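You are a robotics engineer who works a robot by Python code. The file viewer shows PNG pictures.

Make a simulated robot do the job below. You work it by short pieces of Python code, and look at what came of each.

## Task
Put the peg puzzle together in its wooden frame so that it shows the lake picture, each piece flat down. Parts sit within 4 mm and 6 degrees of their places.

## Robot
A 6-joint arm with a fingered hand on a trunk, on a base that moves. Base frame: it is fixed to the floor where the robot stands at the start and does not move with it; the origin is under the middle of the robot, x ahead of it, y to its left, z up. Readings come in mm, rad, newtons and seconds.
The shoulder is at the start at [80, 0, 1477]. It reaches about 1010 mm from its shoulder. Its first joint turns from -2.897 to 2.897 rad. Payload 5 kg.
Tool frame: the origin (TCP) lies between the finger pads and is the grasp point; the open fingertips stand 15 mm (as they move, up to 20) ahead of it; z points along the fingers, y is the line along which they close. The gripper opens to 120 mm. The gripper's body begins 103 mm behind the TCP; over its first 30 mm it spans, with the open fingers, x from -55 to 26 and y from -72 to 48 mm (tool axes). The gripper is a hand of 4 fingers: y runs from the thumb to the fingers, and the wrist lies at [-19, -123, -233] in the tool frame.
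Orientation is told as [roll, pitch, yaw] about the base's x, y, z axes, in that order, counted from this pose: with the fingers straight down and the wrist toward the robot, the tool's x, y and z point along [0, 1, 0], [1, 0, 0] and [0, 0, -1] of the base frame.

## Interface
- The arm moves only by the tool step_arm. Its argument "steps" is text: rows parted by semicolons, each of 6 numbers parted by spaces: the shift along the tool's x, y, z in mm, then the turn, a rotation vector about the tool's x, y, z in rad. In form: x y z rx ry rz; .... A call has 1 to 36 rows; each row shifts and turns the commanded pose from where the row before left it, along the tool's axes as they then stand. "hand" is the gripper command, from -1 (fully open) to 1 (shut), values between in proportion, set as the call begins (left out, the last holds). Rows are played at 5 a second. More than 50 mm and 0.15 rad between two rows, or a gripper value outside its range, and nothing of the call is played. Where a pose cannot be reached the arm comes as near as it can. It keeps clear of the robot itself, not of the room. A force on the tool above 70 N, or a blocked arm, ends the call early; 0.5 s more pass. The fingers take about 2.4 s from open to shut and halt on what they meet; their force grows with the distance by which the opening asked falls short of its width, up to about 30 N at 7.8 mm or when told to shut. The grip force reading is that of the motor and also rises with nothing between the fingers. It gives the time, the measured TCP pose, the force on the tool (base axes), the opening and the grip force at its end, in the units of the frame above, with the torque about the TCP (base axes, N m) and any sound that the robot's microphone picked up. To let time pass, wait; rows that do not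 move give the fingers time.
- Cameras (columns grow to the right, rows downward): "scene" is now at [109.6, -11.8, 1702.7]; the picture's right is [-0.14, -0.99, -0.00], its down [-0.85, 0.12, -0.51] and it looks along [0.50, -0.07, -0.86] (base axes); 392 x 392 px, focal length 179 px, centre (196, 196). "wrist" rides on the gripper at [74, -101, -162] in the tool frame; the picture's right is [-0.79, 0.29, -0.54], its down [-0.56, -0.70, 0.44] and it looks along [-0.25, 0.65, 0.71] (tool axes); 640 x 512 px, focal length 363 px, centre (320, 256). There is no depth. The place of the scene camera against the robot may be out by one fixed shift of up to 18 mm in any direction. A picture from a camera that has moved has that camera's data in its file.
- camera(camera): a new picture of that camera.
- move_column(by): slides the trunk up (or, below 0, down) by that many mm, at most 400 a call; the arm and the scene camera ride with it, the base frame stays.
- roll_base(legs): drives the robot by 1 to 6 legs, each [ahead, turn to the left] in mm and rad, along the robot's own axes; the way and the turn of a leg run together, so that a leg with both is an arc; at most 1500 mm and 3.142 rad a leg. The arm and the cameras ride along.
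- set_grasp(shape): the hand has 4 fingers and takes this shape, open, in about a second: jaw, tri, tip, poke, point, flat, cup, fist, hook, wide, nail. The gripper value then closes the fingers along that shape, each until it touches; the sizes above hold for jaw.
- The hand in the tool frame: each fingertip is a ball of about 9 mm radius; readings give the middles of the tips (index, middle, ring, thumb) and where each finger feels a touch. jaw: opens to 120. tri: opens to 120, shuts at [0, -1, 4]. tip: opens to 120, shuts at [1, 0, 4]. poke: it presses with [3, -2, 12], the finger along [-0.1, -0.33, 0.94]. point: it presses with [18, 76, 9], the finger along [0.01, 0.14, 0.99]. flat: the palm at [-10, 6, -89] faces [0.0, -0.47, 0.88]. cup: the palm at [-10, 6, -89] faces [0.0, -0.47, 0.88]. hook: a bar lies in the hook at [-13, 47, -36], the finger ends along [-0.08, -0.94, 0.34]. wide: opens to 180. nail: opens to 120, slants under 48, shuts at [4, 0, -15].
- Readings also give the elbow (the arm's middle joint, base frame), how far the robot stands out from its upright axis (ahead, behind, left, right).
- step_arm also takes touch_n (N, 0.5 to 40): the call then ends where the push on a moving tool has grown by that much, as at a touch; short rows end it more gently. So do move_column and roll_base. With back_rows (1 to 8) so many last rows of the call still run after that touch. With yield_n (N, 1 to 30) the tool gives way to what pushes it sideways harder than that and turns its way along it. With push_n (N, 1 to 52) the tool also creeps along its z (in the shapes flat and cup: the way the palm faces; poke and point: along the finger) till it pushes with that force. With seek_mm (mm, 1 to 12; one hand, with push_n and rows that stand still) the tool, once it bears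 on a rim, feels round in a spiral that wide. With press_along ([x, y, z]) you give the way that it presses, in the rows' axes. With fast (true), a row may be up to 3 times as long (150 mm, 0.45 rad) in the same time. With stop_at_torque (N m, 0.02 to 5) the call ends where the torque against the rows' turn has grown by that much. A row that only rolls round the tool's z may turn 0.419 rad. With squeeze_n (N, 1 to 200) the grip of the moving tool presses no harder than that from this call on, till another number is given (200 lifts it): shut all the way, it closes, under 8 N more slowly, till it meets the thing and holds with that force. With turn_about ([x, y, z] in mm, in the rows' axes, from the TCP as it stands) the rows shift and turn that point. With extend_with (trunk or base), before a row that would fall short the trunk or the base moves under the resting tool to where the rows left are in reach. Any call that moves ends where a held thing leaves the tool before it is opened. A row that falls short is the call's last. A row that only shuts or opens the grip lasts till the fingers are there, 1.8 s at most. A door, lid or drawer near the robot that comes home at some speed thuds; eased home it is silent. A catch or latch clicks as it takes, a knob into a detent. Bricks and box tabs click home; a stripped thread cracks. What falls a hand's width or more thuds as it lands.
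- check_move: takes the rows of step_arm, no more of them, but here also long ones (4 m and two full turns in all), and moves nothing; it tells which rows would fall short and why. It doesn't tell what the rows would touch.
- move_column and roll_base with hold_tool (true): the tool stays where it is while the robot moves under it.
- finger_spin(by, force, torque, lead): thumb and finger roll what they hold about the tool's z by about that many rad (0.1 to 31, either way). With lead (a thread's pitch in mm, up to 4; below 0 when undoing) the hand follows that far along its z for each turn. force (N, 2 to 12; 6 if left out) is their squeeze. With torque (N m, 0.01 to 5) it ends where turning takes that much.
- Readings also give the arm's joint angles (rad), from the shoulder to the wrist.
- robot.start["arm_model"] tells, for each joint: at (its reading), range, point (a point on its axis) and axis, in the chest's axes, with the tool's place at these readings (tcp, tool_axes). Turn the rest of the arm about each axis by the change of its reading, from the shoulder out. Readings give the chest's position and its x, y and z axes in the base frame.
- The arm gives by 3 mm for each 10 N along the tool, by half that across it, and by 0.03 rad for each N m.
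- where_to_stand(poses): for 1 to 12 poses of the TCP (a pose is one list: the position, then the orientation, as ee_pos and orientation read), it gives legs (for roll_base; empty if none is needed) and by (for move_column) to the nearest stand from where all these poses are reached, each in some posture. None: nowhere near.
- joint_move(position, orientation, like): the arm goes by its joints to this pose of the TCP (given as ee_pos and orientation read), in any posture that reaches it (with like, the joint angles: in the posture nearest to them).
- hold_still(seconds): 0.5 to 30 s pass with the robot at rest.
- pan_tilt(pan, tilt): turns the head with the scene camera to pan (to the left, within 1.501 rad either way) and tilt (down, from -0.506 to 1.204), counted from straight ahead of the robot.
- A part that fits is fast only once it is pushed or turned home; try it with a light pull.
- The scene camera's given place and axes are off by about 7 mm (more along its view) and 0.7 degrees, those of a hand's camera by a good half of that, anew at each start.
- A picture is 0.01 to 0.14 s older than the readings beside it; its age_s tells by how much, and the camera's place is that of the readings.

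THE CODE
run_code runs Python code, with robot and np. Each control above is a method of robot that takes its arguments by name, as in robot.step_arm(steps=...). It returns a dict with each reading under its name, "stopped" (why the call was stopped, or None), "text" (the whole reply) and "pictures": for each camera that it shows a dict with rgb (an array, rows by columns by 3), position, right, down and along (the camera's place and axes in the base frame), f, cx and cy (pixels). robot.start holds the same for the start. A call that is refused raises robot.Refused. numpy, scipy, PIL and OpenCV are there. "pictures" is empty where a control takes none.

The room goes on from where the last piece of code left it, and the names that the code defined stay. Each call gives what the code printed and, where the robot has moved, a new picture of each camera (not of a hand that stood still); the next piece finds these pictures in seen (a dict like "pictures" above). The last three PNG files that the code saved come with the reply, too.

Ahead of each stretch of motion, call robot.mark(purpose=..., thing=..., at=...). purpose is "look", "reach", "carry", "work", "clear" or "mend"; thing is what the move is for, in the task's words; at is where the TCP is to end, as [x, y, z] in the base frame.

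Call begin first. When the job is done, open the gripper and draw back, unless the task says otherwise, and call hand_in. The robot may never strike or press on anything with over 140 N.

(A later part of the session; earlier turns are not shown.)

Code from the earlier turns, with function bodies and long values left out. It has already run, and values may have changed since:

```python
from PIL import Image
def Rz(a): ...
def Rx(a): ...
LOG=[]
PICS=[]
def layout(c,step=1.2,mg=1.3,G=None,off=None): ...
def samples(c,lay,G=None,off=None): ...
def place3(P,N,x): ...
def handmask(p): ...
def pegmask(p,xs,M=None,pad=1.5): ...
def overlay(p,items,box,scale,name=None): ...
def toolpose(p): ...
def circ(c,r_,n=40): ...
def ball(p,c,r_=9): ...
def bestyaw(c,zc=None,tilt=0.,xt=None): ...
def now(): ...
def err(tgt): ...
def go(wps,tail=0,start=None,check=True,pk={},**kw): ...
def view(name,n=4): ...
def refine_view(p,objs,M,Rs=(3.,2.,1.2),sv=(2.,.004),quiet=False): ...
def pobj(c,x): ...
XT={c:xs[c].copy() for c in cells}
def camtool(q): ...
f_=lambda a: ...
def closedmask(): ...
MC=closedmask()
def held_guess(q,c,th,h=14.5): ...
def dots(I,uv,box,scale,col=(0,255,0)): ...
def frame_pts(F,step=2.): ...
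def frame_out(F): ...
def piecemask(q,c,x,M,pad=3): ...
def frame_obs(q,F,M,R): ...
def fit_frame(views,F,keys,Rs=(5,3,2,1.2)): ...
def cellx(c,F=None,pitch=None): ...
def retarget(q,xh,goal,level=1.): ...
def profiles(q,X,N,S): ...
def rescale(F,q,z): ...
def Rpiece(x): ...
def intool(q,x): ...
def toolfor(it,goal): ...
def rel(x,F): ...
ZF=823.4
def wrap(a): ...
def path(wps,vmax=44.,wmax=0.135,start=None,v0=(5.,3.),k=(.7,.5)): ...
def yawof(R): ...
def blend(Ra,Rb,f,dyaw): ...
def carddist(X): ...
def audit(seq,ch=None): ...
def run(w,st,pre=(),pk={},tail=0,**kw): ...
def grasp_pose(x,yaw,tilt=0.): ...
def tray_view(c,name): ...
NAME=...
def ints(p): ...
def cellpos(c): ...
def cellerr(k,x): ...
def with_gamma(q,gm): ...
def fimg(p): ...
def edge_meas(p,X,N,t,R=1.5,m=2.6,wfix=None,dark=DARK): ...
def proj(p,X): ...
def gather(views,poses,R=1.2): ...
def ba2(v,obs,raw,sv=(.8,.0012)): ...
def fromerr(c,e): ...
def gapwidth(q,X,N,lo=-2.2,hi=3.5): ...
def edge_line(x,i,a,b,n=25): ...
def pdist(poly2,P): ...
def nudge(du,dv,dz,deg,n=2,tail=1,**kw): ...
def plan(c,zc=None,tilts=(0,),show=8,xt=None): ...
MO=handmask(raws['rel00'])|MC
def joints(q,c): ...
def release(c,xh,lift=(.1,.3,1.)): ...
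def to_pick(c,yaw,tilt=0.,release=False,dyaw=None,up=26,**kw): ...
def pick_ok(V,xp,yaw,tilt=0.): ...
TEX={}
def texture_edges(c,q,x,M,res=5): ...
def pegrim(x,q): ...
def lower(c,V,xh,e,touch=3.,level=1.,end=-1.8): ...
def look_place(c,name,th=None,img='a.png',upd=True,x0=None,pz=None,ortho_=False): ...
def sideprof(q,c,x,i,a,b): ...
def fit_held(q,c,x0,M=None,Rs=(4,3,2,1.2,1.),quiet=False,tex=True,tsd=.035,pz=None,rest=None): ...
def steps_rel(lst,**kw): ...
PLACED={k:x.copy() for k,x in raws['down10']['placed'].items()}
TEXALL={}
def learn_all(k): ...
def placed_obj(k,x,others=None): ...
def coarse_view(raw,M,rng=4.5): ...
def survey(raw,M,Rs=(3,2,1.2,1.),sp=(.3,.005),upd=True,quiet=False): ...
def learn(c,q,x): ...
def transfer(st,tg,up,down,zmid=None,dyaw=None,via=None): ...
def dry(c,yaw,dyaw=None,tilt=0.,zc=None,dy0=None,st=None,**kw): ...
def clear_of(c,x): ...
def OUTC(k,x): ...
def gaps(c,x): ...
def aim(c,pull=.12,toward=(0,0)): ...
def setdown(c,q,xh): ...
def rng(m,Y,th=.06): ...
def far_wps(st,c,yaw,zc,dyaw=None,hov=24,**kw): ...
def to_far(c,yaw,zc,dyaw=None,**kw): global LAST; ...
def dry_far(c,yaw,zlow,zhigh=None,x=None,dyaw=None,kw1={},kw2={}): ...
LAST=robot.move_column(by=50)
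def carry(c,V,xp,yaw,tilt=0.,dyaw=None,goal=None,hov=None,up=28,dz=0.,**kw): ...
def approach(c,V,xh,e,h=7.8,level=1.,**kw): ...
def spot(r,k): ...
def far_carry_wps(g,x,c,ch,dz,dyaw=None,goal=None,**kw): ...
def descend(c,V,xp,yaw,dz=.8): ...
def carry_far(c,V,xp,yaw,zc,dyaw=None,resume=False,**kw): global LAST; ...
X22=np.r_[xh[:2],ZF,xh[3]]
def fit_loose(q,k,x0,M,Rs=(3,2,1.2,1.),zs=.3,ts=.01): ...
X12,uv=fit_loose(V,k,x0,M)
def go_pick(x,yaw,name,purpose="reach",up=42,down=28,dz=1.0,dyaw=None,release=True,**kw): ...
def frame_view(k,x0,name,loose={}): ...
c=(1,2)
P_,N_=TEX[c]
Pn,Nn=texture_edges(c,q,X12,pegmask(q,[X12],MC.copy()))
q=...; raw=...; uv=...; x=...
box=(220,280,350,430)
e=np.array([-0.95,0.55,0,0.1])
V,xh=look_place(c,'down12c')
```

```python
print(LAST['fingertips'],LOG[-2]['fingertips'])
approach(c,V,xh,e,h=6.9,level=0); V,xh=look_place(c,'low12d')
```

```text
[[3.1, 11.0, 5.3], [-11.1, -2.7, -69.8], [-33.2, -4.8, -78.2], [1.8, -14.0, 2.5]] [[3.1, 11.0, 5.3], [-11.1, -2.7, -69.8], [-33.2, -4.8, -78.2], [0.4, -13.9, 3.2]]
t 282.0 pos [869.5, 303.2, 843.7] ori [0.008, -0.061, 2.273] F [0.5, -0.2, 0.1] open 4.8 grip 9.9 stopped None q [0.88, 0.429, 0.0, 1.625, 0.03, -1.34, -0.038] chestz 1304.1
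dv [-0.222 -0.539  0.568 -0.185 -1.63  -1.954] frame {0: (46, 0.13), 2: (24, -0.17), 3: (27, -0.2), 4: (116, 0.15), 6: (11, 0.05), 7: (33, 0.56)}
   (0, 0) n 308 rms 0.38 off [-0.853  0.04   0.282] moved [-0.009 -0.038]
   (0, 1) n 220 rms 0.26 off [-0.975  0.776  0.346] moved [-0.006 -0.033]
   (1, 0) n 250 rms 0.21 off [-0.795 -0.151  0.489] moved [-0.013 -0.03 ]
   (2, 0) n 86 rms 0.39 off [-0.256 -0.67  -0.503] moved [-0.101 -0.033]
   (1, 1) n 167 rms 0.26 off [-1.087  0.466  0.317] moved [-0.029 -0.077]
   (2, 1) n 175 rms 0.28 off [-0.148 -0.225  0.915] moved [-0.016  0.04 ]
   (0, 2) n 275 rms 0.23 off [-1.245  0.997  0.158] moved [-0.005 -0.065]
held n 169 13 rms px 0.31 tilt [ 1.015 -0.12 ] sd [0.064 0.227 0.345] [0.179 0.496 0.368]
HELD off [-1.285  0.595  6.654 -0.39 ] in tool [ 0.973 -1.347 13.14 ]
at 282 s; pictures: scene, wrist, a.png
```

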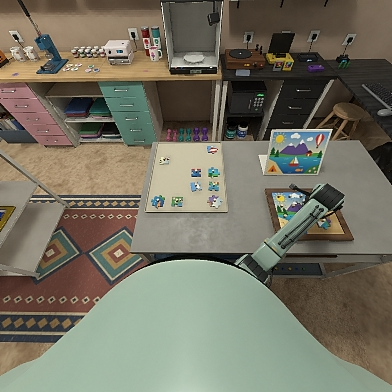

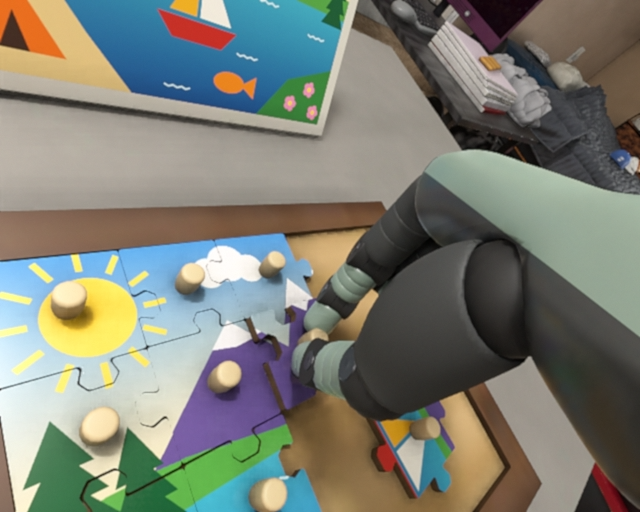

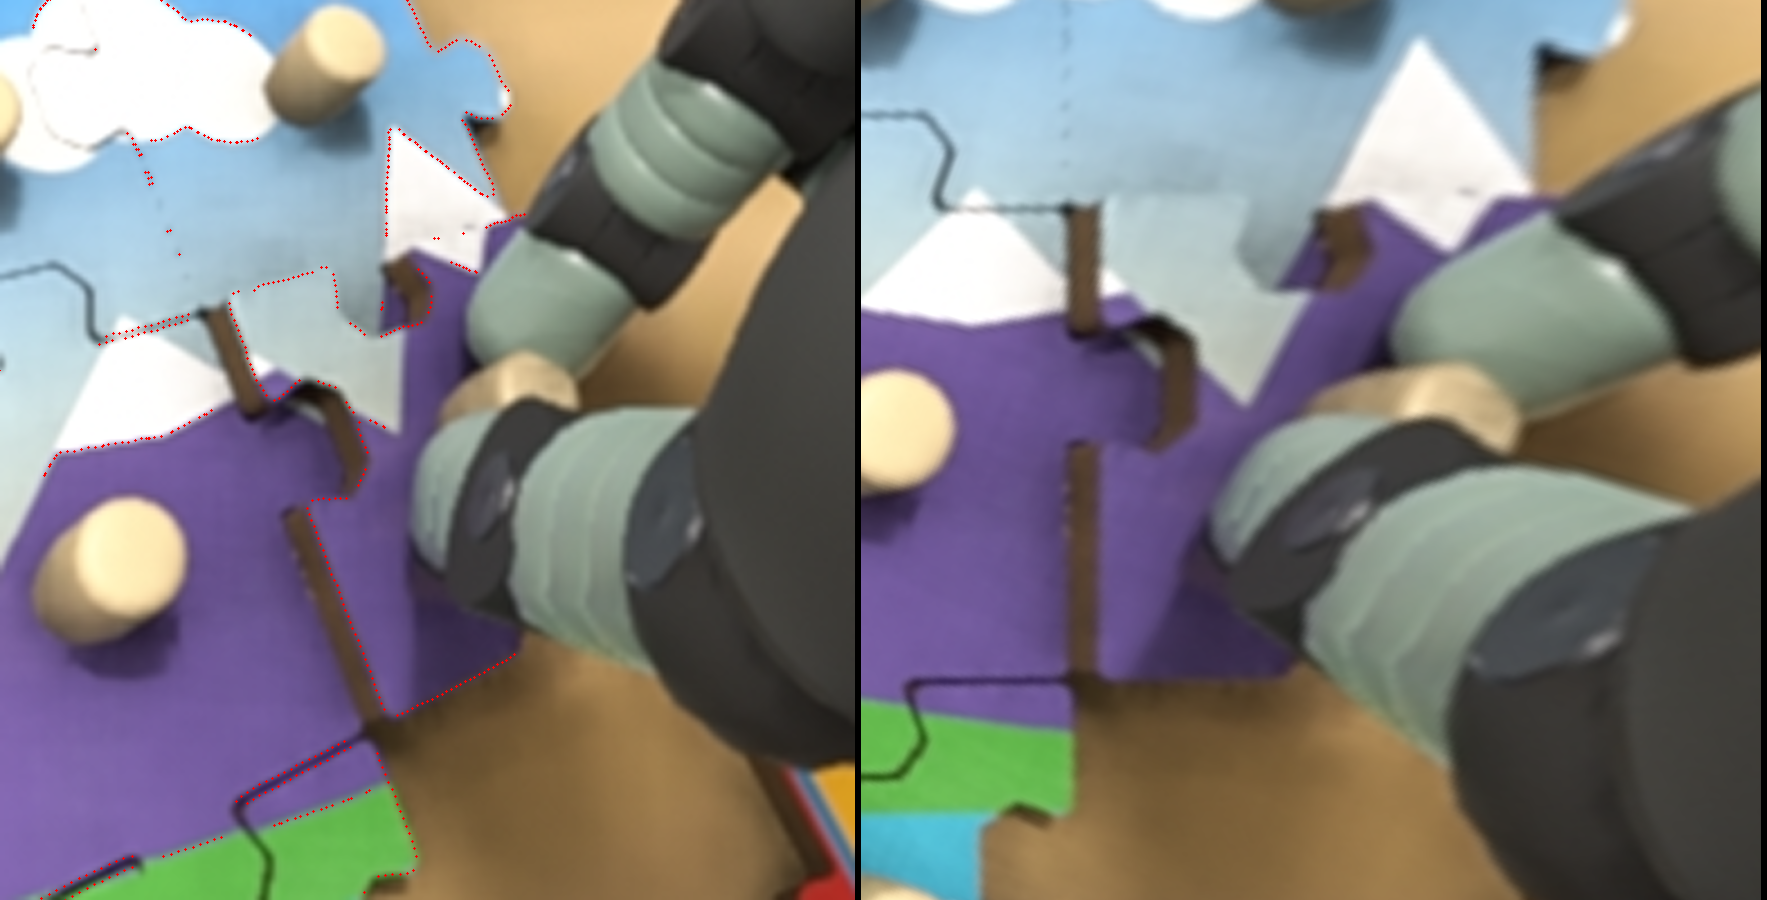

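```python
e=np.array([-1.0,0.5,0,0.1]);lower(c,V,xh,e,level=0); V,xh=look_place(c,'down12d')
```

```text
t 283.5 pos [868.6, 303.7, 841.7] ori [0.012, -0.06, 2.282] F [0.5, -0.1, -0.1] open 4.8 grip 9.9 stopped stopped in row 5: the force on the tool changed by as much as was asked; the commanded pose now lies on the row's line, as far along as the tool got q [0.883, 0.429, 0.0, 1.618, 0.038, -1.335, -0.049] chestz 1304.1
of 7 rows
dv [-0.184 -0.902  0.944 -1.393 -0.864 -3.253] frame {0: (43, 0.22), 2: (23, -0.09), 3: (28, -0.22), 4: (116, 0.14), 6: (10, -0.06), 7: (33, 0.56)}
   (0, 0) n 307 rms 0.39 off [-0.836  0.058  0.283] moved [-0.017  0.017]
   (0, 1) n 217 rms 0.22 off [-0.986  0.791  0.353] moved [-0.015 -0.01 ]
   (1, 0) n 246 rms 0.21 off [-0.835 -0.099  0.371] moved [-0.053 -0.039]
   (2, 0) n 87 rms 0.36 off [-0.265 -0.649 -0.407] moved [-0.022 -0.009]
   (1, 1) n 164 rms 0.30 off [-1.17   0.364  0.154] moved [ 0.099 -0.086]
   (2, 1) n 169 rms 0.34 off [-0.202 -0.166  1.104] moved [-0.061 -0.052]
   (0, 2) n 270 rms 0.24 off [-1.325  1.059  0.176] moved [-0.065 -0.078]
held n 162 14 rms px 0.32 tilt [0.778 0.076] sd [0.063 0.258 0.376] [0.177 0.495 0.357]
HELD off [-0.937  0.653  4.541  0.039] in tool [ 1.082 -1.424 12.898]
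at 283 s; pictures: scene, wrist, a.png
```

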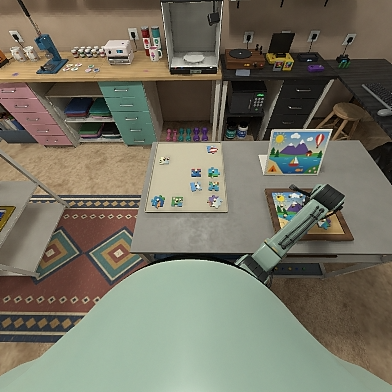

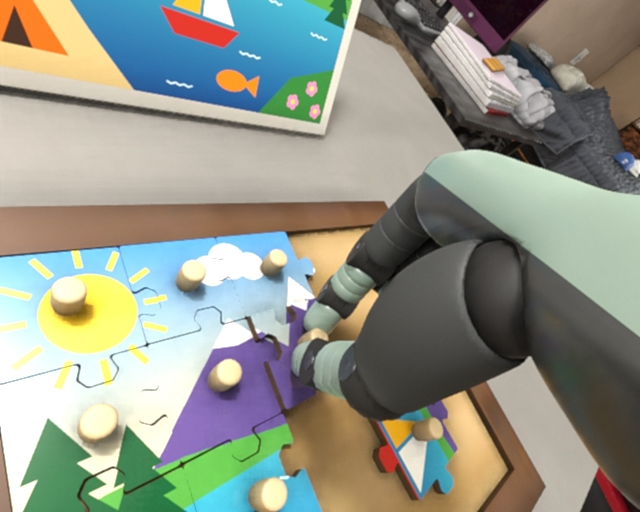

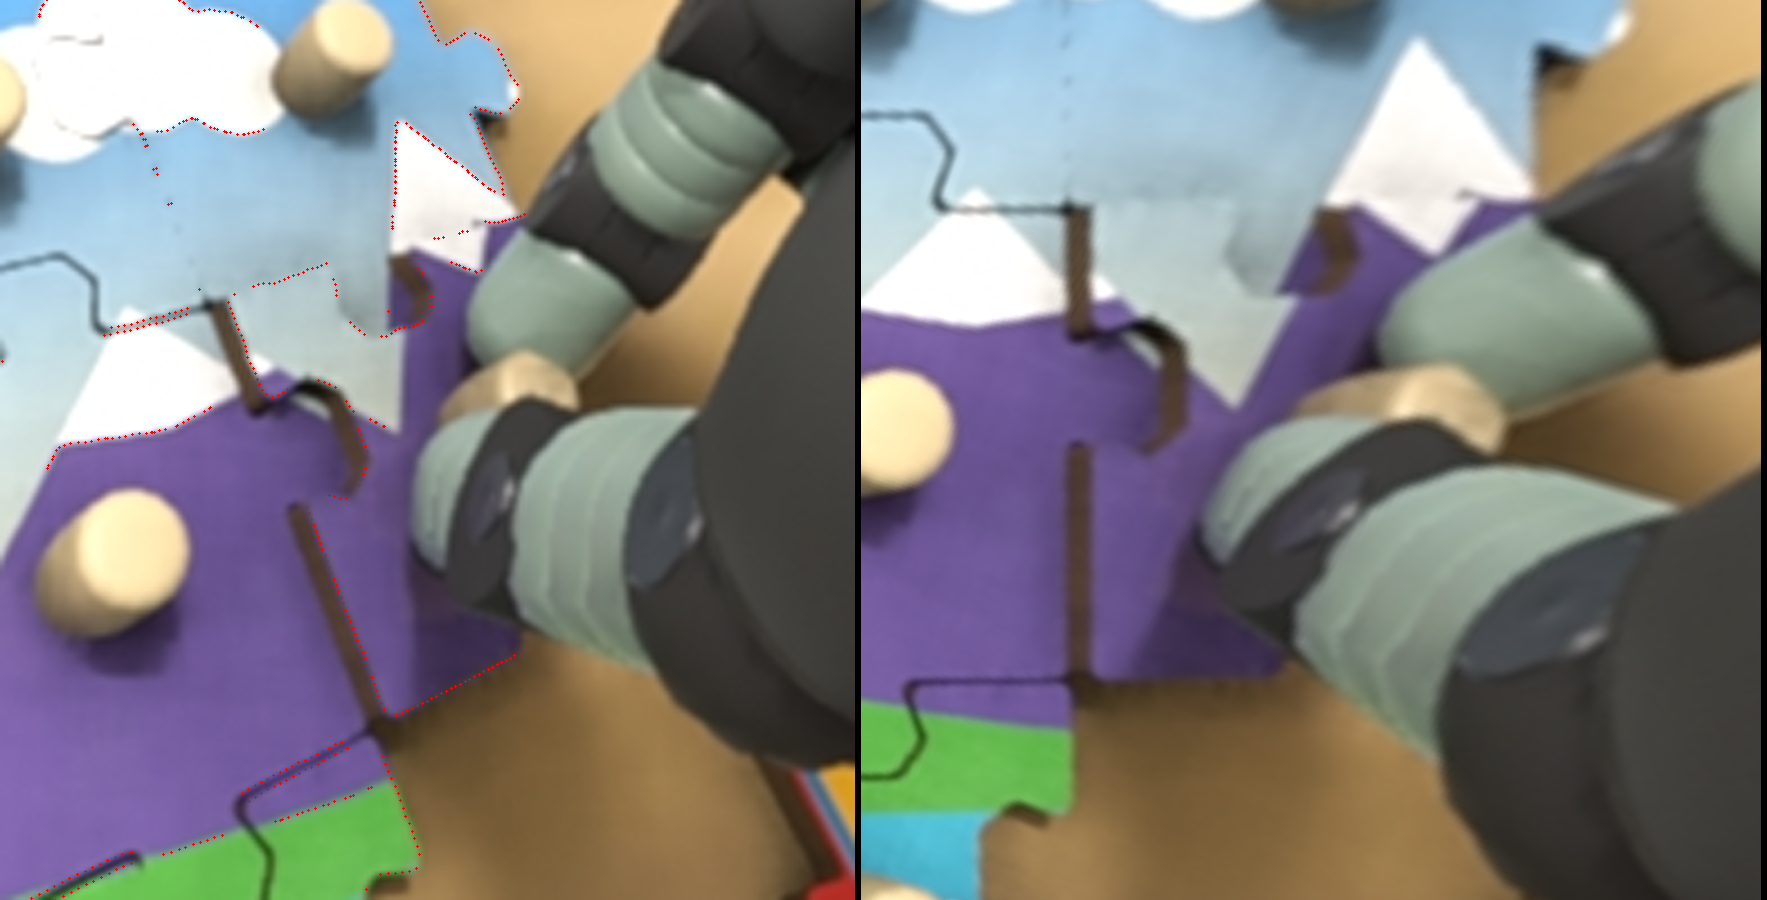

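```python
e=np.array([-0.95,0.55,0,0.05]);lower(c,V,xh,e,level=0,touch=4.); V,xh=look_place(c,'down12e')
```

```text
t 284.9 pos [869.1, 303.6, 836.3] ori [0.011, -0.061, 2.281] F [0.9, -0.3, 2.4] open 4.8 grip 10.7 stopped None q [0.883, 0.424, 0.0, 1.609, 0.038, -1.321, -0.049] chestz 1304.2
of 6 rows
dv [ 0.763 -2.179  0.57  -3.438 -2.597 -2.422] frame {0: (43, 0.23), 2: (23, -0.12), 3: (28, -0.31), 4: (116, 0.11), 6: (10, 0.0), 7: (32, 0.69)}
   (0, 0) n 291 rms 0.37 off [-0.781  0.107  0.243] moved [-0.048  0.057]
   (0, 1) n 209 rms 0.23 off [-1.015  0.819  0.328] moved [-0.03  -0.028]
   (1, 0) n 247 rms 0.22 off [-0.903 -0.061  0.237] moved [-0.041 -0.066]
   (2, 0) n 87 rms 0.39 off [-0.321 -0.584 -0.297] moved [-0.067 -0.054]
   (1, 1) n 155 rms 0.34 off [-1.255  0.282  0.055] moved [ 0.079 -0.088]
   (2, 1) n 165 rms 0.34 off [-0.236 -0.063  1.227] moved [-0.103 -0.03 ]
   (0, 2) n 271 rms 0.28 off [-1.427  1.055  0.108] moved [-0.    -0.102]
held n 47 7 rms px 0.44 tilt [4.173 0.154] sd [0.091 0.499 0.753] [0.321 1.221 1.653]
HELD off [-1.048  0.727  2.232 -0.326] in tool [ 0.737 -1.35  10.556]
at 285 s; pictures: scene, wrist, a.png
```

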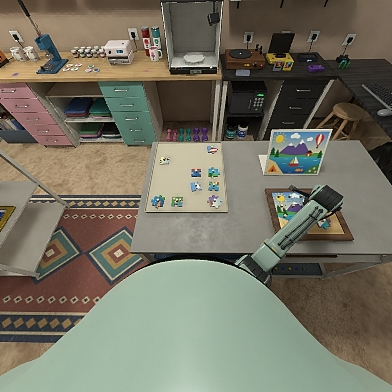

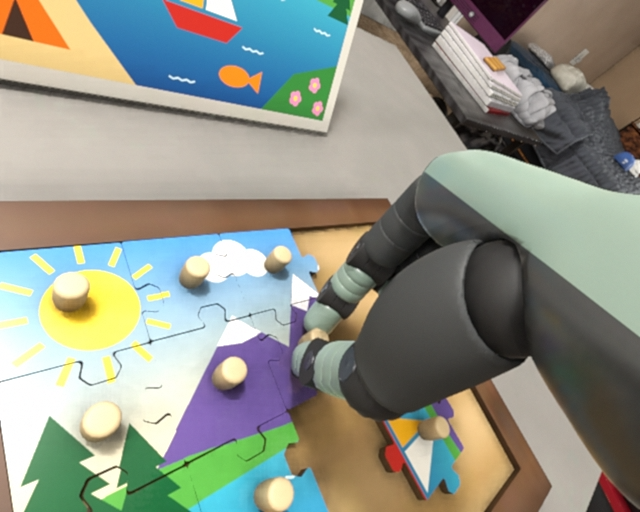

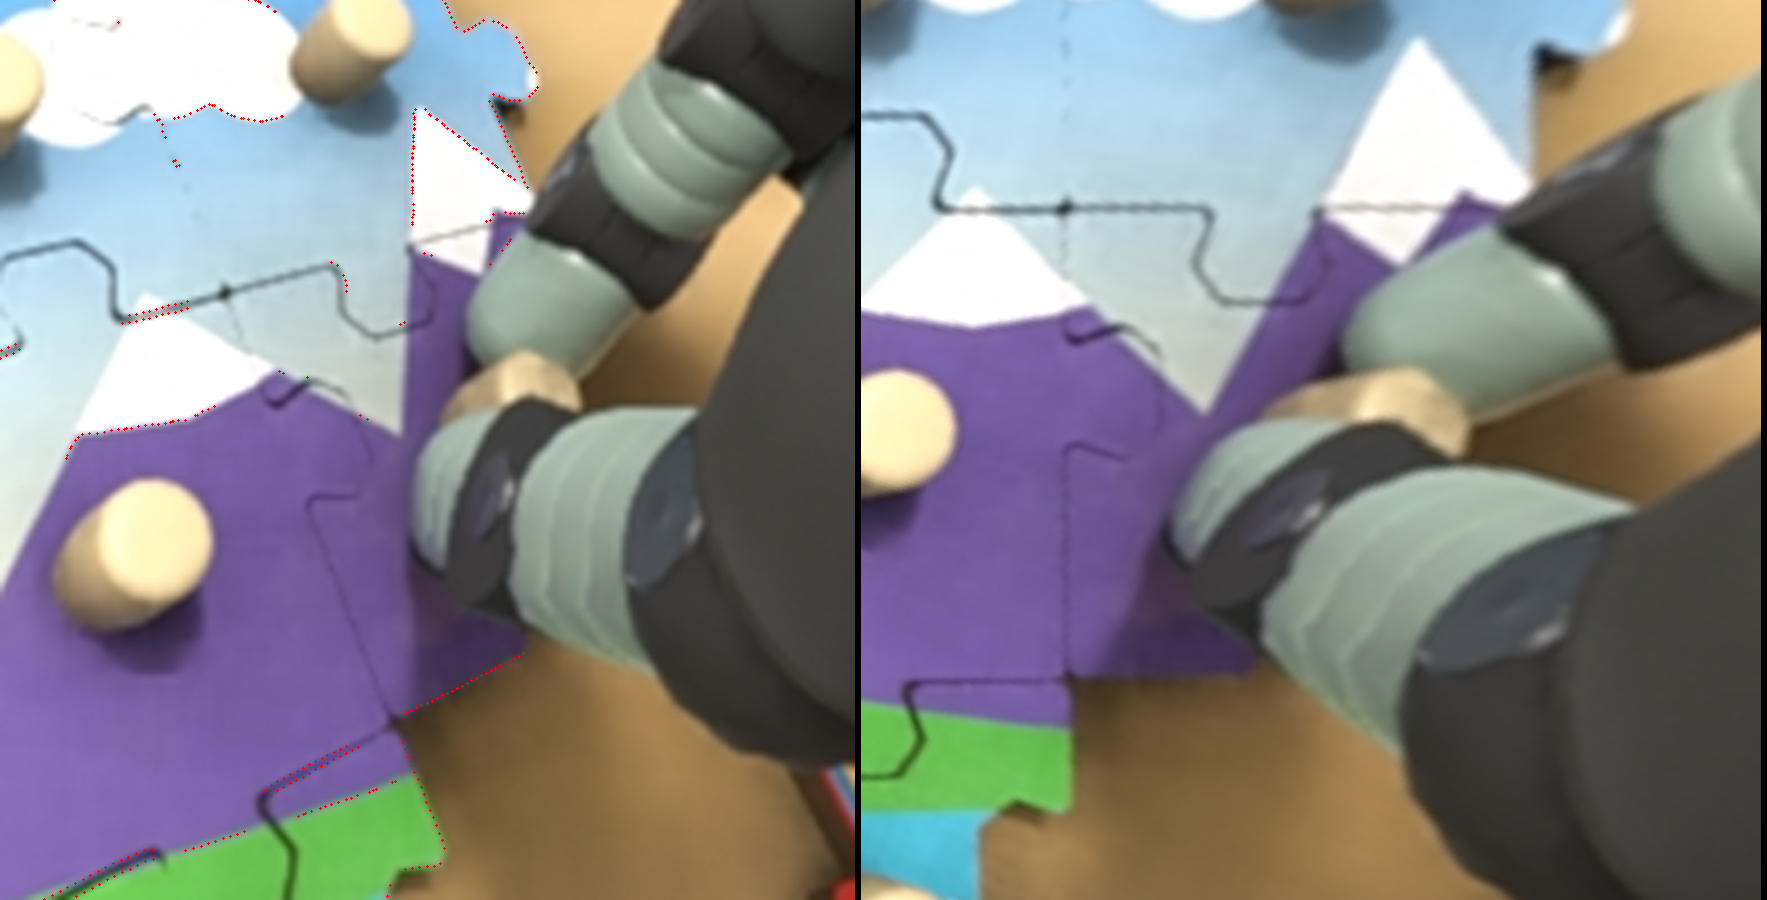

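```python
PLACED[c]=fromerr(c,[-1.6,0.7,0,0.1]);PLACED[c][2]=ZF
c=(2,2);YAW=np.radians(76)
go_pick(X22,YAW,NAME[c],up=38,down=26)
def frame_view(k,x0,name,loose={}):
    V=view(name,6);raw=PICS[-1];M=handmask(V)|MO
    M=pegmask(V,list(PLACED.values())+[x0]+list(loose.values()),M.copy());Ms=piecemask(V,k,x0,M.copy())
    for j,x in loose.items(): Ms=piecemask(V,j,x,Ms)
    raw['M']=Ms;q,uv=survey(raw,Ms);raw['q']=q
    x,uv2=fit_loose(q,k,x0,M,Rs=(4,3,2,1.2,1.),zs=.05,ts=.001);tp,tR=camtool(q);print('peg in tool',tR.T@(x[:3]-tp))
    box=(120,250,390,512);Image.fromarray(dots(overlay(q,[],box,3.5),np.r_[uv,uv2],box,3.5,(255,0,0))).save('a.png')
    return q,x[:4]
V,xp=frame_view(c,X22,'re22');print(pick_ok(V,xp,YAW))
```

```text
rows 19 margin 0.39 q5 1.61 D 610 elbow z 947 card 153 max dq 0.12
t 290.1 pos [943.4, 359.3, 838.7] ori [-0.004, -0.002, 1.326] F [-1.0, 0.7, 0.2] open 28.7 grip 0.1 stopped None q [0.845, 0.534, 0.0, 1.457, -0.518, -1.566, 0.827] chestz 1304.2
err [ 0.285  0.702 -0.279  1.524 -4.573 -0.899] lean [0.0005, 0.0119]
dv [ 0.01  -0.961 -0.014  0.323 -0.132  0.26 ] frame {0: (33, -0.35), 2: (15, 0.17), 3: (86, 0.02), 4: (19, 0.12), 6: (15, -0.06), 7: (85, 0.24)}
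   (1, 1) n 5 rms 0.52 off [-1.309  0.114  0.079] moved [ 0.165 -0.06 ]
   (0, 2) n 166 rms 0.35 off [-1.331  0.925 -0.079] moved [0.134 0.091]
   (1, 2) n 200 rms 0.30 off [-1.749  0.387  0.033] moved [ 0.307 -0.161]
loose (2, 2) n 206 rms 0.22 [ 56.149 -19.893  -0.002 -84.33 ] [-0.013 -0.02 ]
peg in tool [ 0.522 -2.795 15.451]
grasp correction [ 0.02  -1.707 -1.161]
True
at 290 s; pictures: scene, wrist, a.png
```

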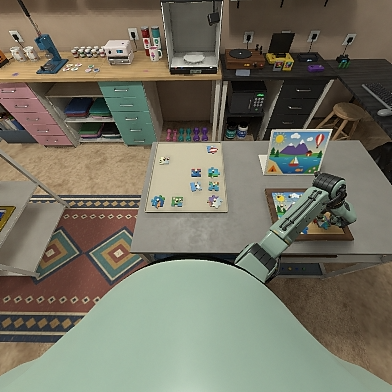

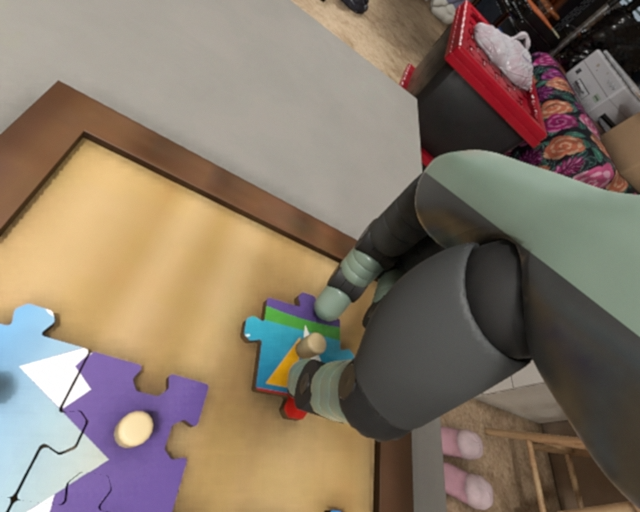

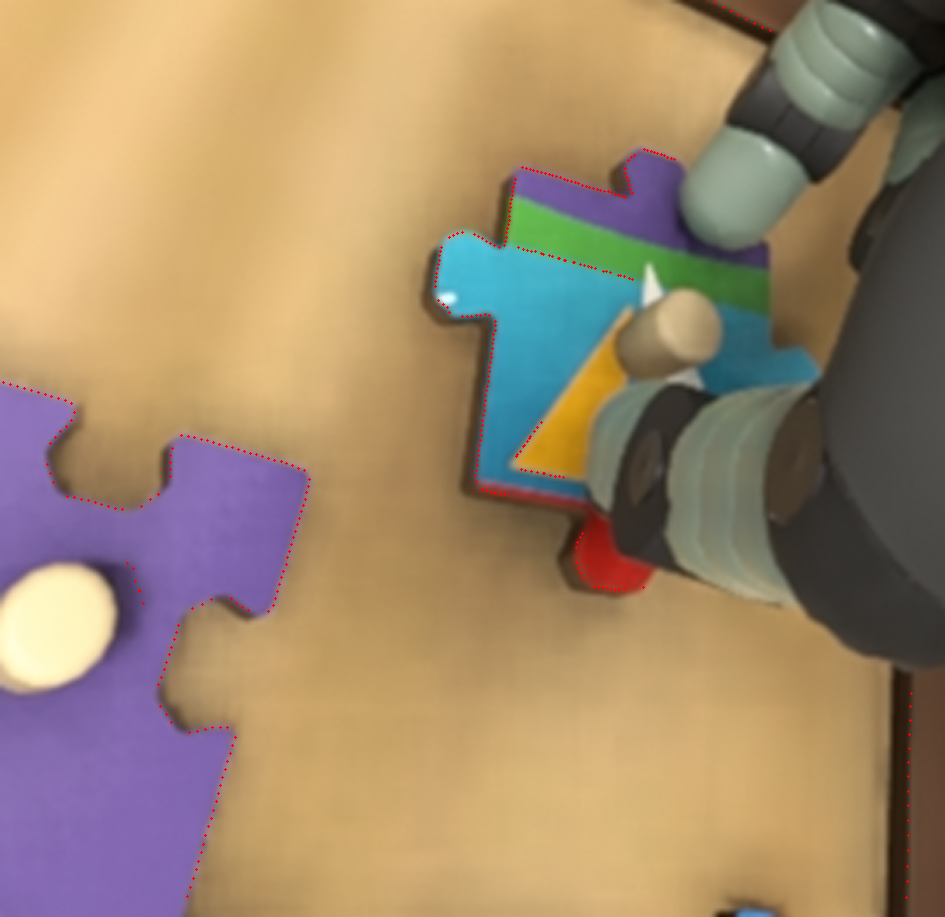

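```python
def short_carry(c,V,xp,yaw,up=13,hov=11.5,dyaw=None):
    learn(c,V,xp);st=camtool(V);g=grasp_pose(xp,yaw);it=(g[1].T@(xp[:3]-g[0])-[0,0,.7],g[1].T@Rz(xp[3]))
    e=aim(c);tg=toolfor(it,fromerr(c,[e[0],e[1],hov,e[3]]))
    robot.mark(purpose="carry",thing=NAME[c],at=ints(tg[0]-[0,0,hov]))
    run(transfer(g,tg,up,0,zmid=g[0][2]+up+5,dyaw=dyaw),st,pre=[g]*4,pk=dict(wmax=.146),hand=1,squeeze_n=10)
short_carry(c,V,xp,YAW)
V,xh=look_place(c,'hov22b');e=aim(c)
```

```text
texture points 99 109
aim [-0.68   0.568  0.     1.022] {(1, 1): 0.85, (2, 1): -0.03, (3, 1): 1.12, (1, 2): -0.08}
rows 20 margin 0.42 q5 1.58 D 610 elbow z 950 card 197 max dq 0.15
t 294.6 pos [918.9, 300.9, 849.2] ori [0.003, 0.004, 2.813] F [1.0, 0.6, 1.2] open 7.7 grip 9.9 stopped None q [1.056, 0.49, 0.0, 1.567, 0.422, -1.555, -0.66] chestz 1304.2
err [ 1.489  0.518 -0.459 -4.159 -1.285 -1.836] lean [0.0005, 0.0118]
dv [-0.698 -1.66   0.388 -0.011 -1.713 -1.907] frame {0: (17, -0.1), 3: (33, 0.19), 4: (99, 0.04), 5: (53, 0.26), 7: (30, 0.16)}
   (0, 0) n 371 rms 0.25 off [-0.849  0.008  0.278] moved [ 0.097 -0.072]
   (0, 1) n 188 rms 0.29 off [-0.949  0.813  0.303] moved [0.009 0.066]
   (1, 0) n 318 rms 0.19 off [-0.855 -0.207  0.144] moved [0.147 0.042]
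   (2, 0) n 318 rms 0.29 off [-0.347 -0.701 -0.056] moved [ 0.116 -0.03 ]
   (3, 0) n 147 rms 0.37 off [-0.762 -1.267  0.236] moved [-0.087  0.059]
   (1, 1) n 160 rms 0.26 off [-1.212  0.086 -0.015] moved [0.032 0.096]
   (2, 1) n 153 rms 0.38 off [-0.083 -0.062  1.286] moved [0.004 0.153]
   (3, 1) n 209 rms 0.30 off [ 0.135 -0.669  0.793] moved [-0.16  -0.135]
   (0, 2) n 298 rms 0.26 off [-1.324  0.991  0.01 ] moved [-0.066  0.01 ]
   (1, 2) n 95 rms 0.35 off [-1.78   0.261  0.137] moved [ 0.125 -0.035]
held n 154 120 rms px 0.17 tilt [-0.43  -2.282] sd [0.14  0.153 0.334] [0.135 0.336 0.266]
HELD off [-1.743 -0.648 10.967  0.507] in tool [ 0.913 -2.409 13.629]
aim [-0.58   0.541  0.     1.026] {(1, 1): 0.86, (2, 1): -0.1, (3, 1): 1.1, (1, 2): -0.14}
at 295 s; pictures: scene, wrist, a.png
```

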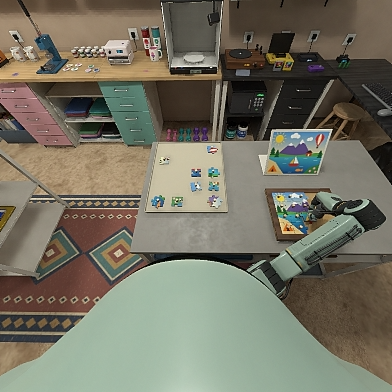

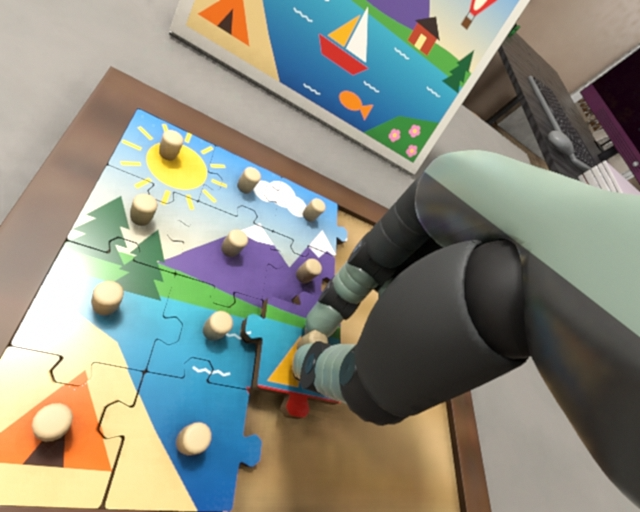

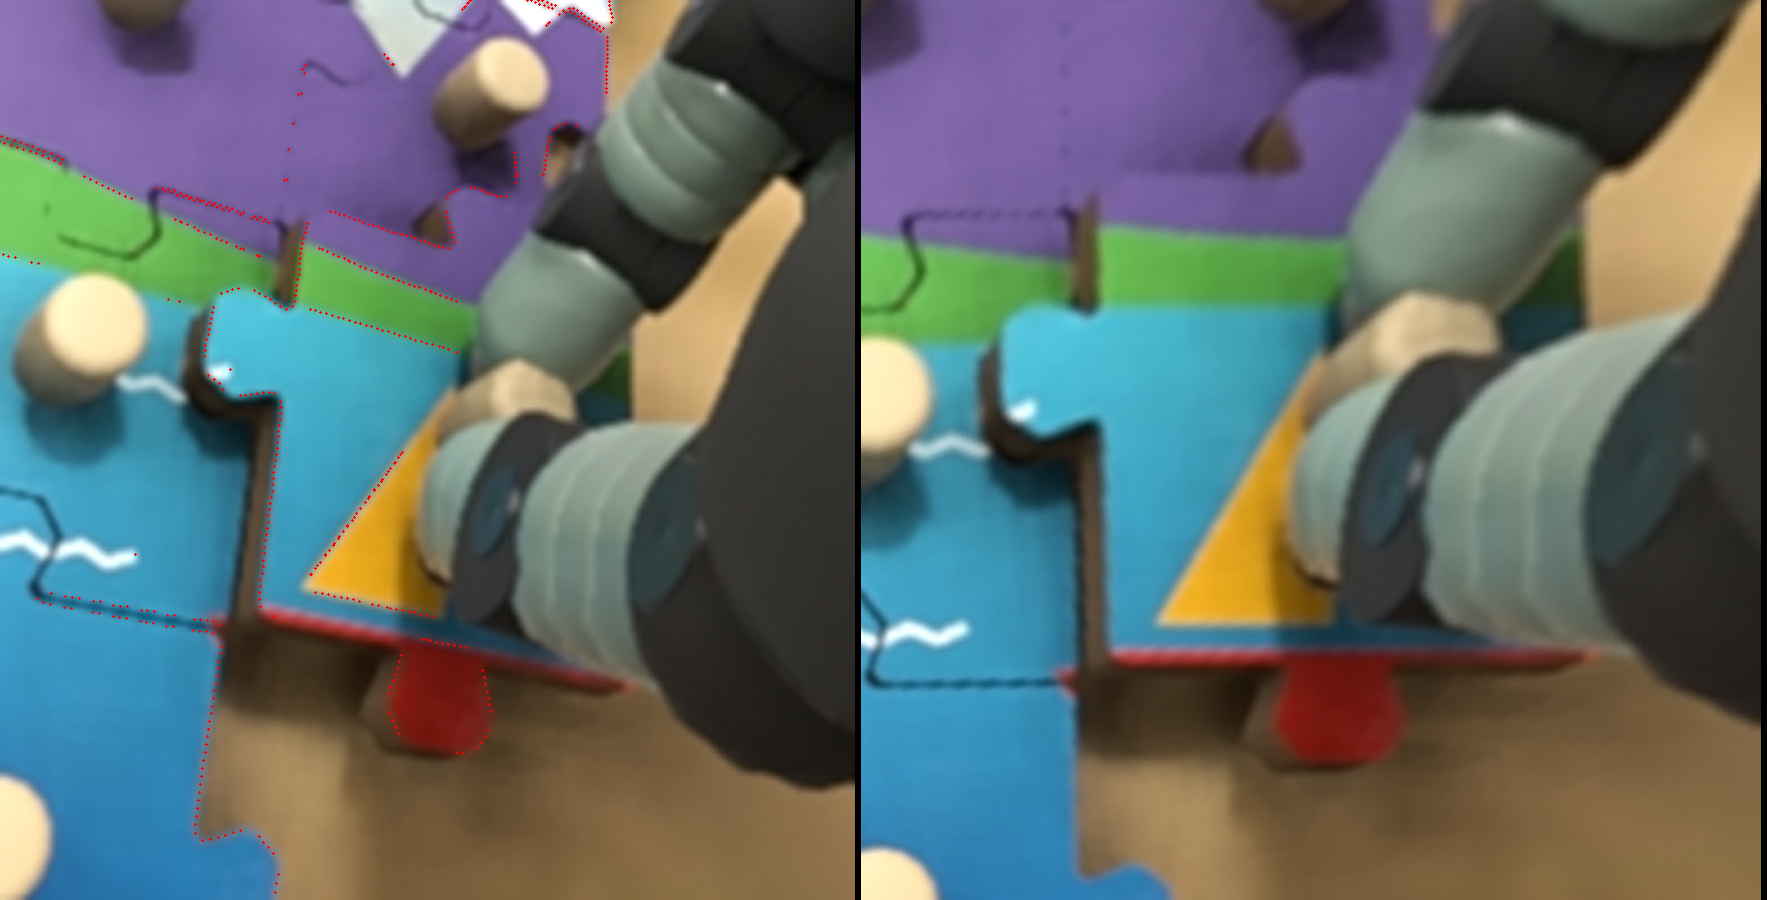

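```python
approach(c,V,xh,e); V,xh=look_place(c,'low22'); e=aim(c)
```

```text
t 295.5 pos [919.4, 302.5, 844.6] ori [0.01, -0.033, 2.82] F [0.2, 0.1, -0.9] open 7.7 grip 9.7 stopped None q [1.072, 0.475, 0.0, 1.567, 0.461, -1.524, -0.681] chestz 1304.1
dv [ 0.759  0.863  0.375  2.047 -1.66  -1.645] frame {0: (17, -0.06), 3: (33, 0.13), 4: (99, -0.0), 5: (51, 0.18), 7: (30, 0.26)}
   (0, 0) n 370 rms 0.25 off [-0.817  0.001  0.295] moved [0.008 0.031]
   (0, 1) n 194 rms 0.30 off [-0.963  0.821  0.387] moved [-0.008 -0.014]
   (1, 0) n 322 rms 0.18 off [-0.857 -0.256  0.077] moved [ 0.05  -0.004]
   (2, 0) n 318 rms 0.28 off [-0.35  -0.703 -0.06 ] moved [ 0.002 -0.003]
   (3, 0) n 153 rms 0.35 off [-0.824 -1.258  0.292] moved [-0.012 -0.061]
   (1, 1) n 157 rms 0.28 off [-1.176  0.059  0.017] moved [0.028 0.035]
   (2, 1) n 153 rms 0.32 off [-0.039 -0.065  1.276] moved [0.005 0.044]
   (3, 1) n 216 rms 0.26 off [ 0.057 -0.655  0.778] moved [-0.017 -0.078]
   (0, 2) n 302 rms 0.32 off [-1.251  1.07  -0.018] moved [-0.077  0.076]
   (1, 2) n 87 rms 0.36 off [-1.801  0.168  0.096] moved [ 0.092 -0.024]
held n 153 120 rms px 0.17 tilt [-0.133 -0.095] sd [0.154 0.155 0.332] [0.138 0.334 0.266]
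HELD off [-0.667  0.294  7.783  0.84 ] in tool [ 0.908 -2.402 13.658]
aim [-0.573  0.483  0.     0.999] {(1, 1): 0.86, (2, 1): -0.15, (3, 1): 1.09, (1, 2): -0.19}
at 296 s; pictures: scene, wrist, a.png
```

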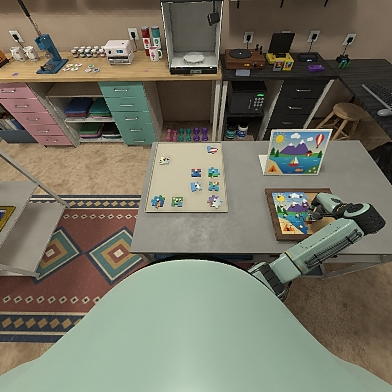

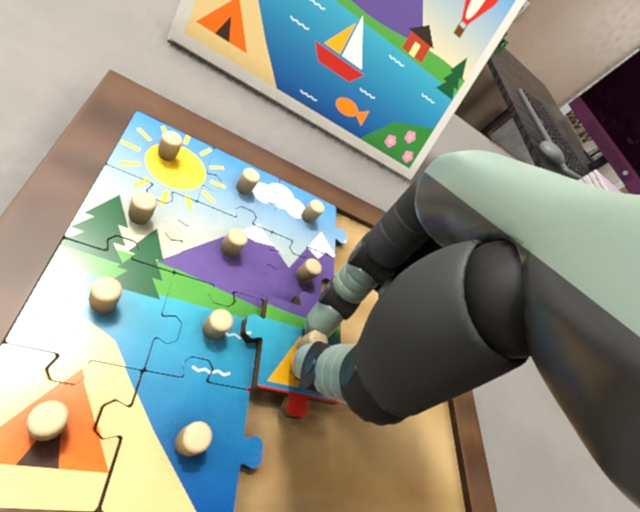

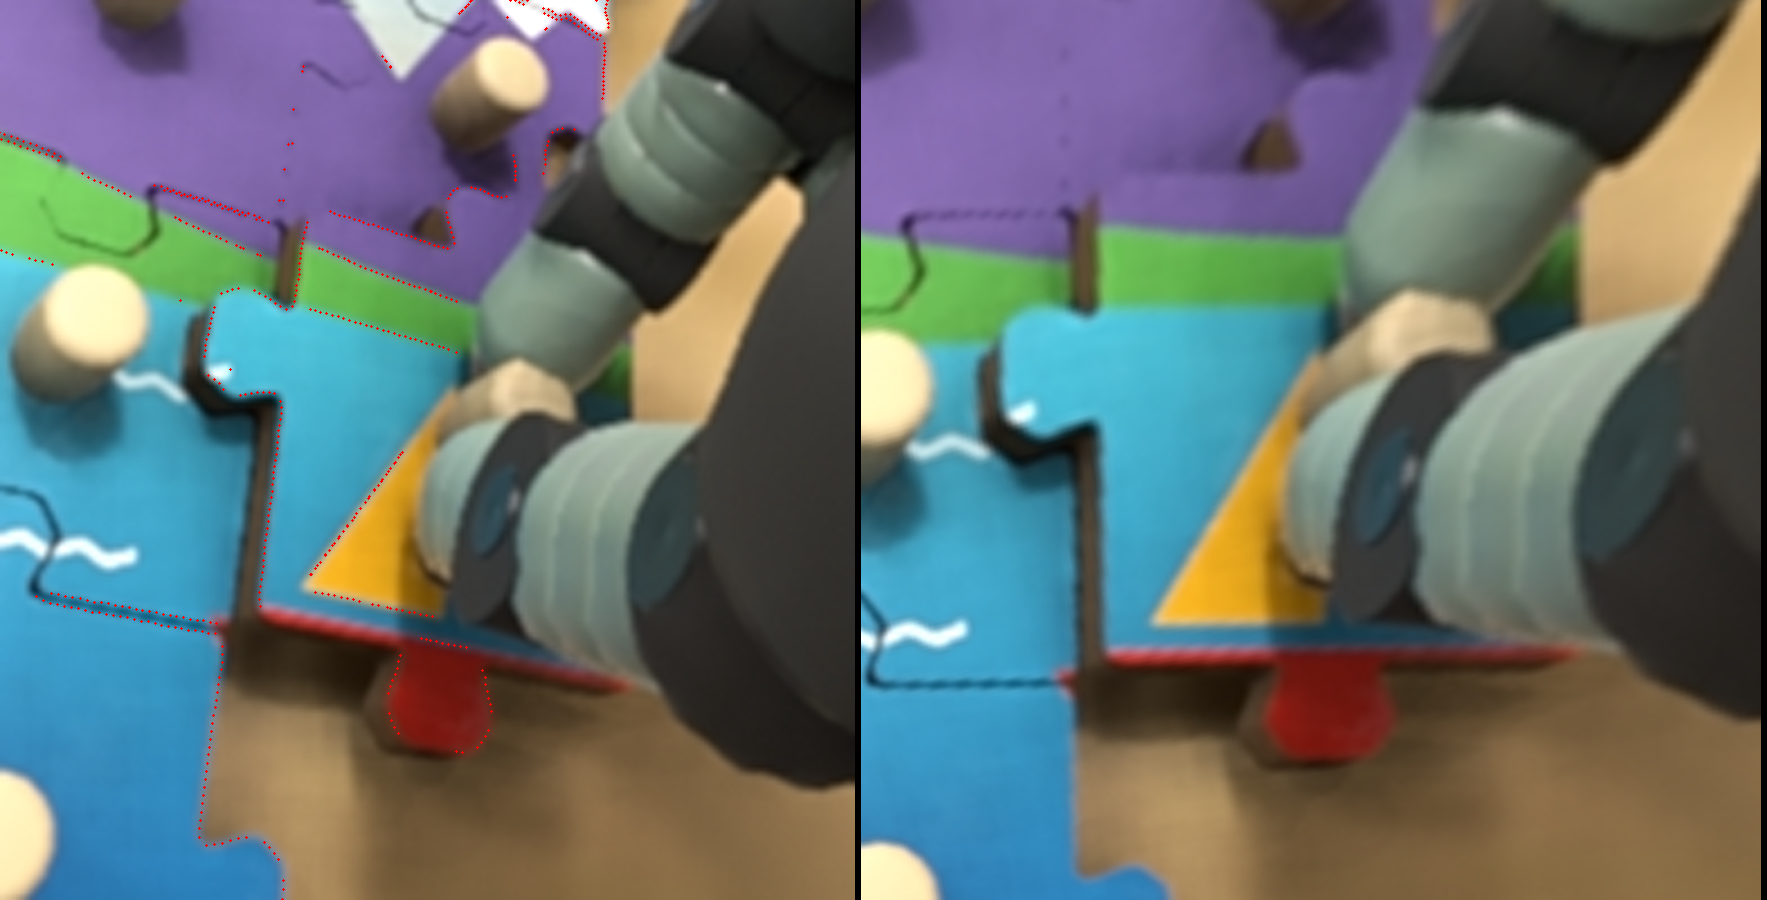

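```python
e[1]=0.35;lower(c,V,xh,e,level=0,touch=5.); V,xh=look_place(c,'down22')
```

```text
t 297.3 pos [918.5, 302.6, 837.1] ori [0.011, -0.036, 2.83] F [0.1, 0.1, 2.6] open 7.7 grip 9.6 stopped None q [1.073, 0.469, 0.0, 1.55, 0.468, -1.506, -0.698] chestz 1304.2
of 8 rows
dv [-0.273  0.337 -0.156  0.258 -1.764 -0.476] frame {0: (16, -0.07), 3: (34, 0.07), 4: (98, -0.01), 5: (52, 0.14), 7: (31, 0.34)}
   (0, 0) n 364 rms 0.26 off [-0.786  0.032  0.324] moved [-0.029  0.032]
   (0, 1) n 189 rms 0.32 off [-0.946  0.814  0.263] moved [0.007 0.017]
   (1, 0) n 320 rms 0.20 off [-0.818 -0.238  0.101] moved [-0.017  0.04 ]
   (2, 0) n 299 rms 0.24 off [-0.578 -0.688  0.354] moved [-0.024 -0.227]
   (3, 0) n 149 rms 0.34 off [-0.731 -1.245  0.291] moved [-0.009  0.094]
   (1, 1) n 159 rms 0.22 off [-1.143  0.045 -0.042] moved [0.016 0.033]
   (2, 1) n 97 rms 0.32 off [-0.412 -0.319  0.942] moved [ 0.24  -0.383]
   (3, 1) n 187 rms 0.29 off [ 0.129 -0.648  0.773] moved [-0.005  0.073]
   (0, 2) n 289 rms 0.32 off [-1.283  1.144  0.058] moved [-0.075 -0.029]
   (1, 2) n 70 rms 0.42 off [-1.695  0.134  0.13 ] moved [0.038 0.104]
held n 41 120 rms px 0.17 tilt [ 0.411 -0.164] sd [0.205 0.254 0.431] [0.292 0.68  0.385]
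HELD off [-0.44   0.007 -0.109  1.384] in tool [ 0.634 -2.234 13.545]
at 297 s; pictures: scene, wrist, a.png
```

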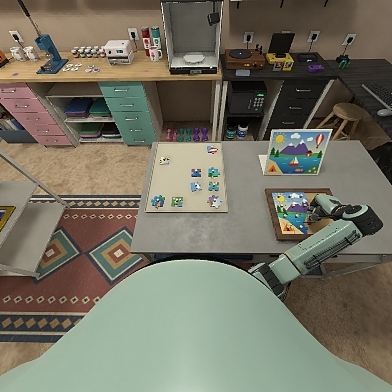

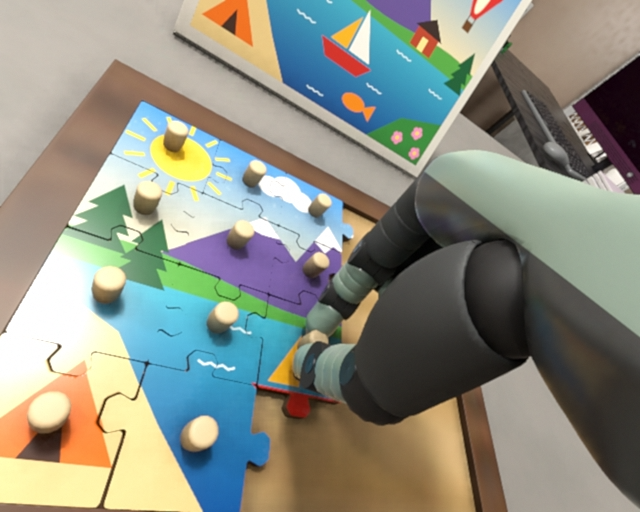

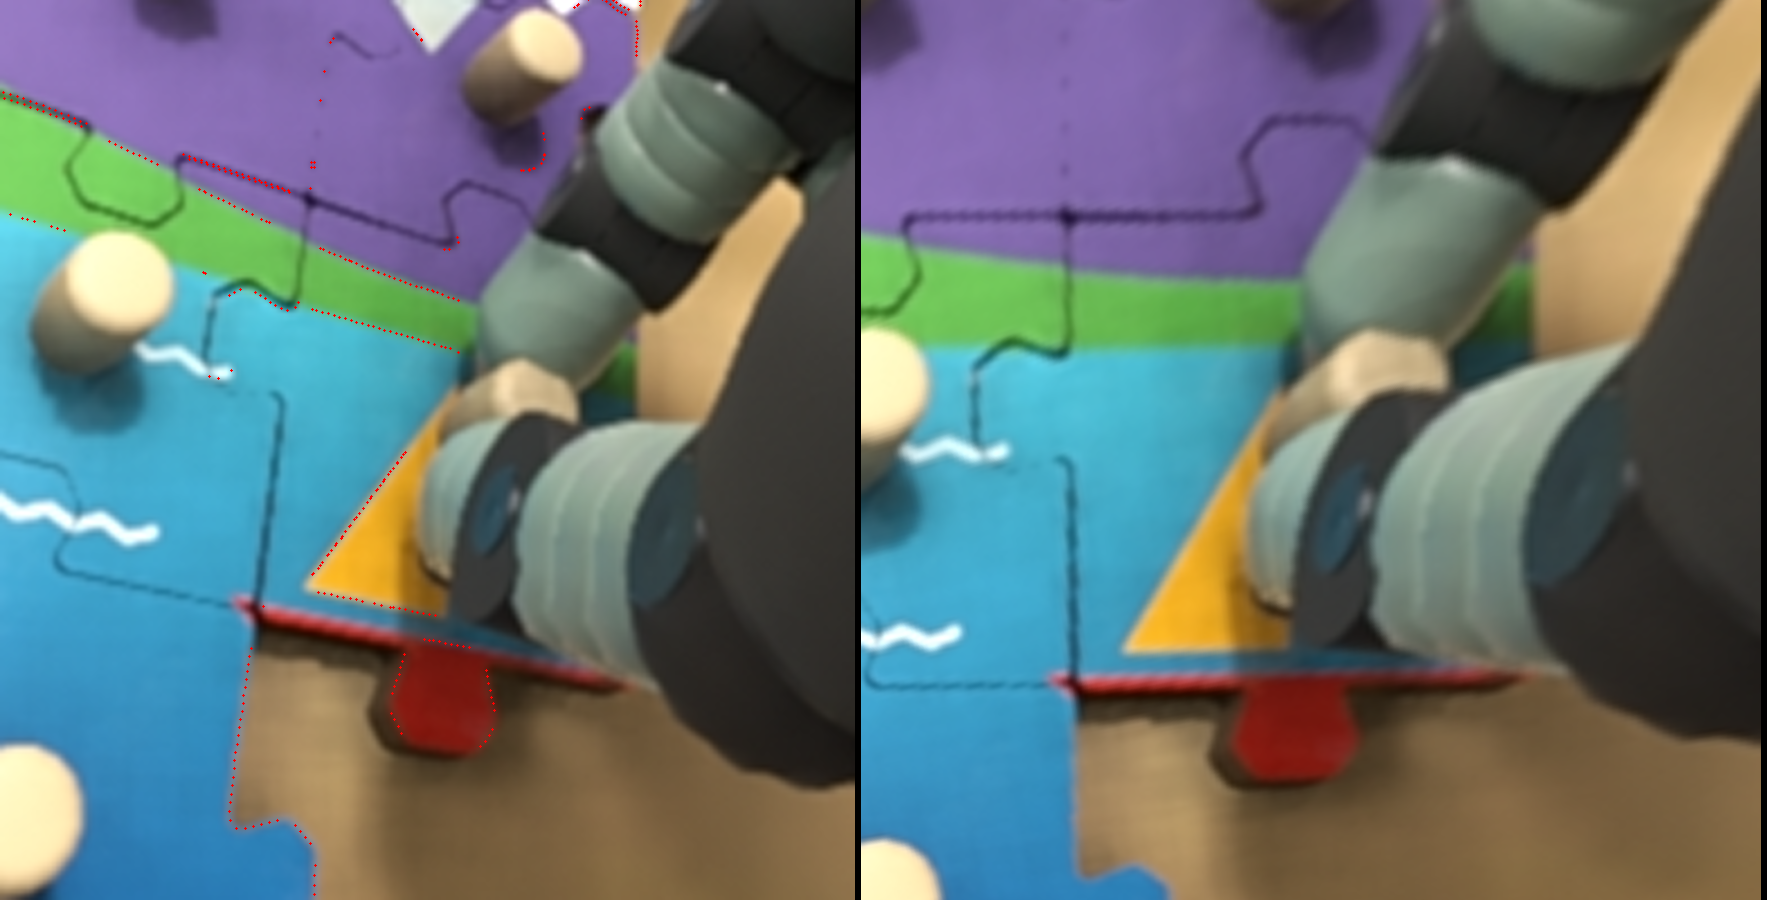

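```python
setdown(c,V,xh);TWIST=0.
c=(3,2);YAW=np.radians(138);dry(c,YAW)
go_pick(XT[c],YAW,NAME[c],up=38,dz=1.5)
V,xp=tray_view(c,'pick32');print(pick_ok(V,xp,YAW))
```

```text
set (2, 2) [-0.44   0.007 -0.109  1.384]
rows 20 margin 0.11 q5 1.64 D 608 elbow z 911 card 161 max dq 0.13
rows 21 margin 0.08 q5 1.71 D 605 elbow z 908 card 187 max dq 0.13
place yaw 137.41697907396315
rows 25 margin 0.11 q5 1.65 D 607 elbow z 911 card 162 max dq 0.13
t 304.3 pos [635.2, -181.5, 828.6] ori [-0.005, 0.002, 2.407] F [-0.2, 0.5, -1.0] open 25.1 grip 0.1 stopped None q [-0.12, 0.504, 0.0, 1.461, -0.469, -1.501, 0.738] chestz 1301.9
err [-1.059  0.631 -2.7    3.217 -4.313 -1.634] lean [0.0005, 0.0115]
view fit n 369 rms px 0.27 dv [ 0.593 -0.342 -0.227 -2.145 -2.58   1.77 ]
piece vs map [ 0.053 -0.039] peg in tool [ 0.652 -2.059 13.301]
grasp correction [ 0.936 -0.465  1.005]
True
at 304 s; pictures: scene, wrist
```

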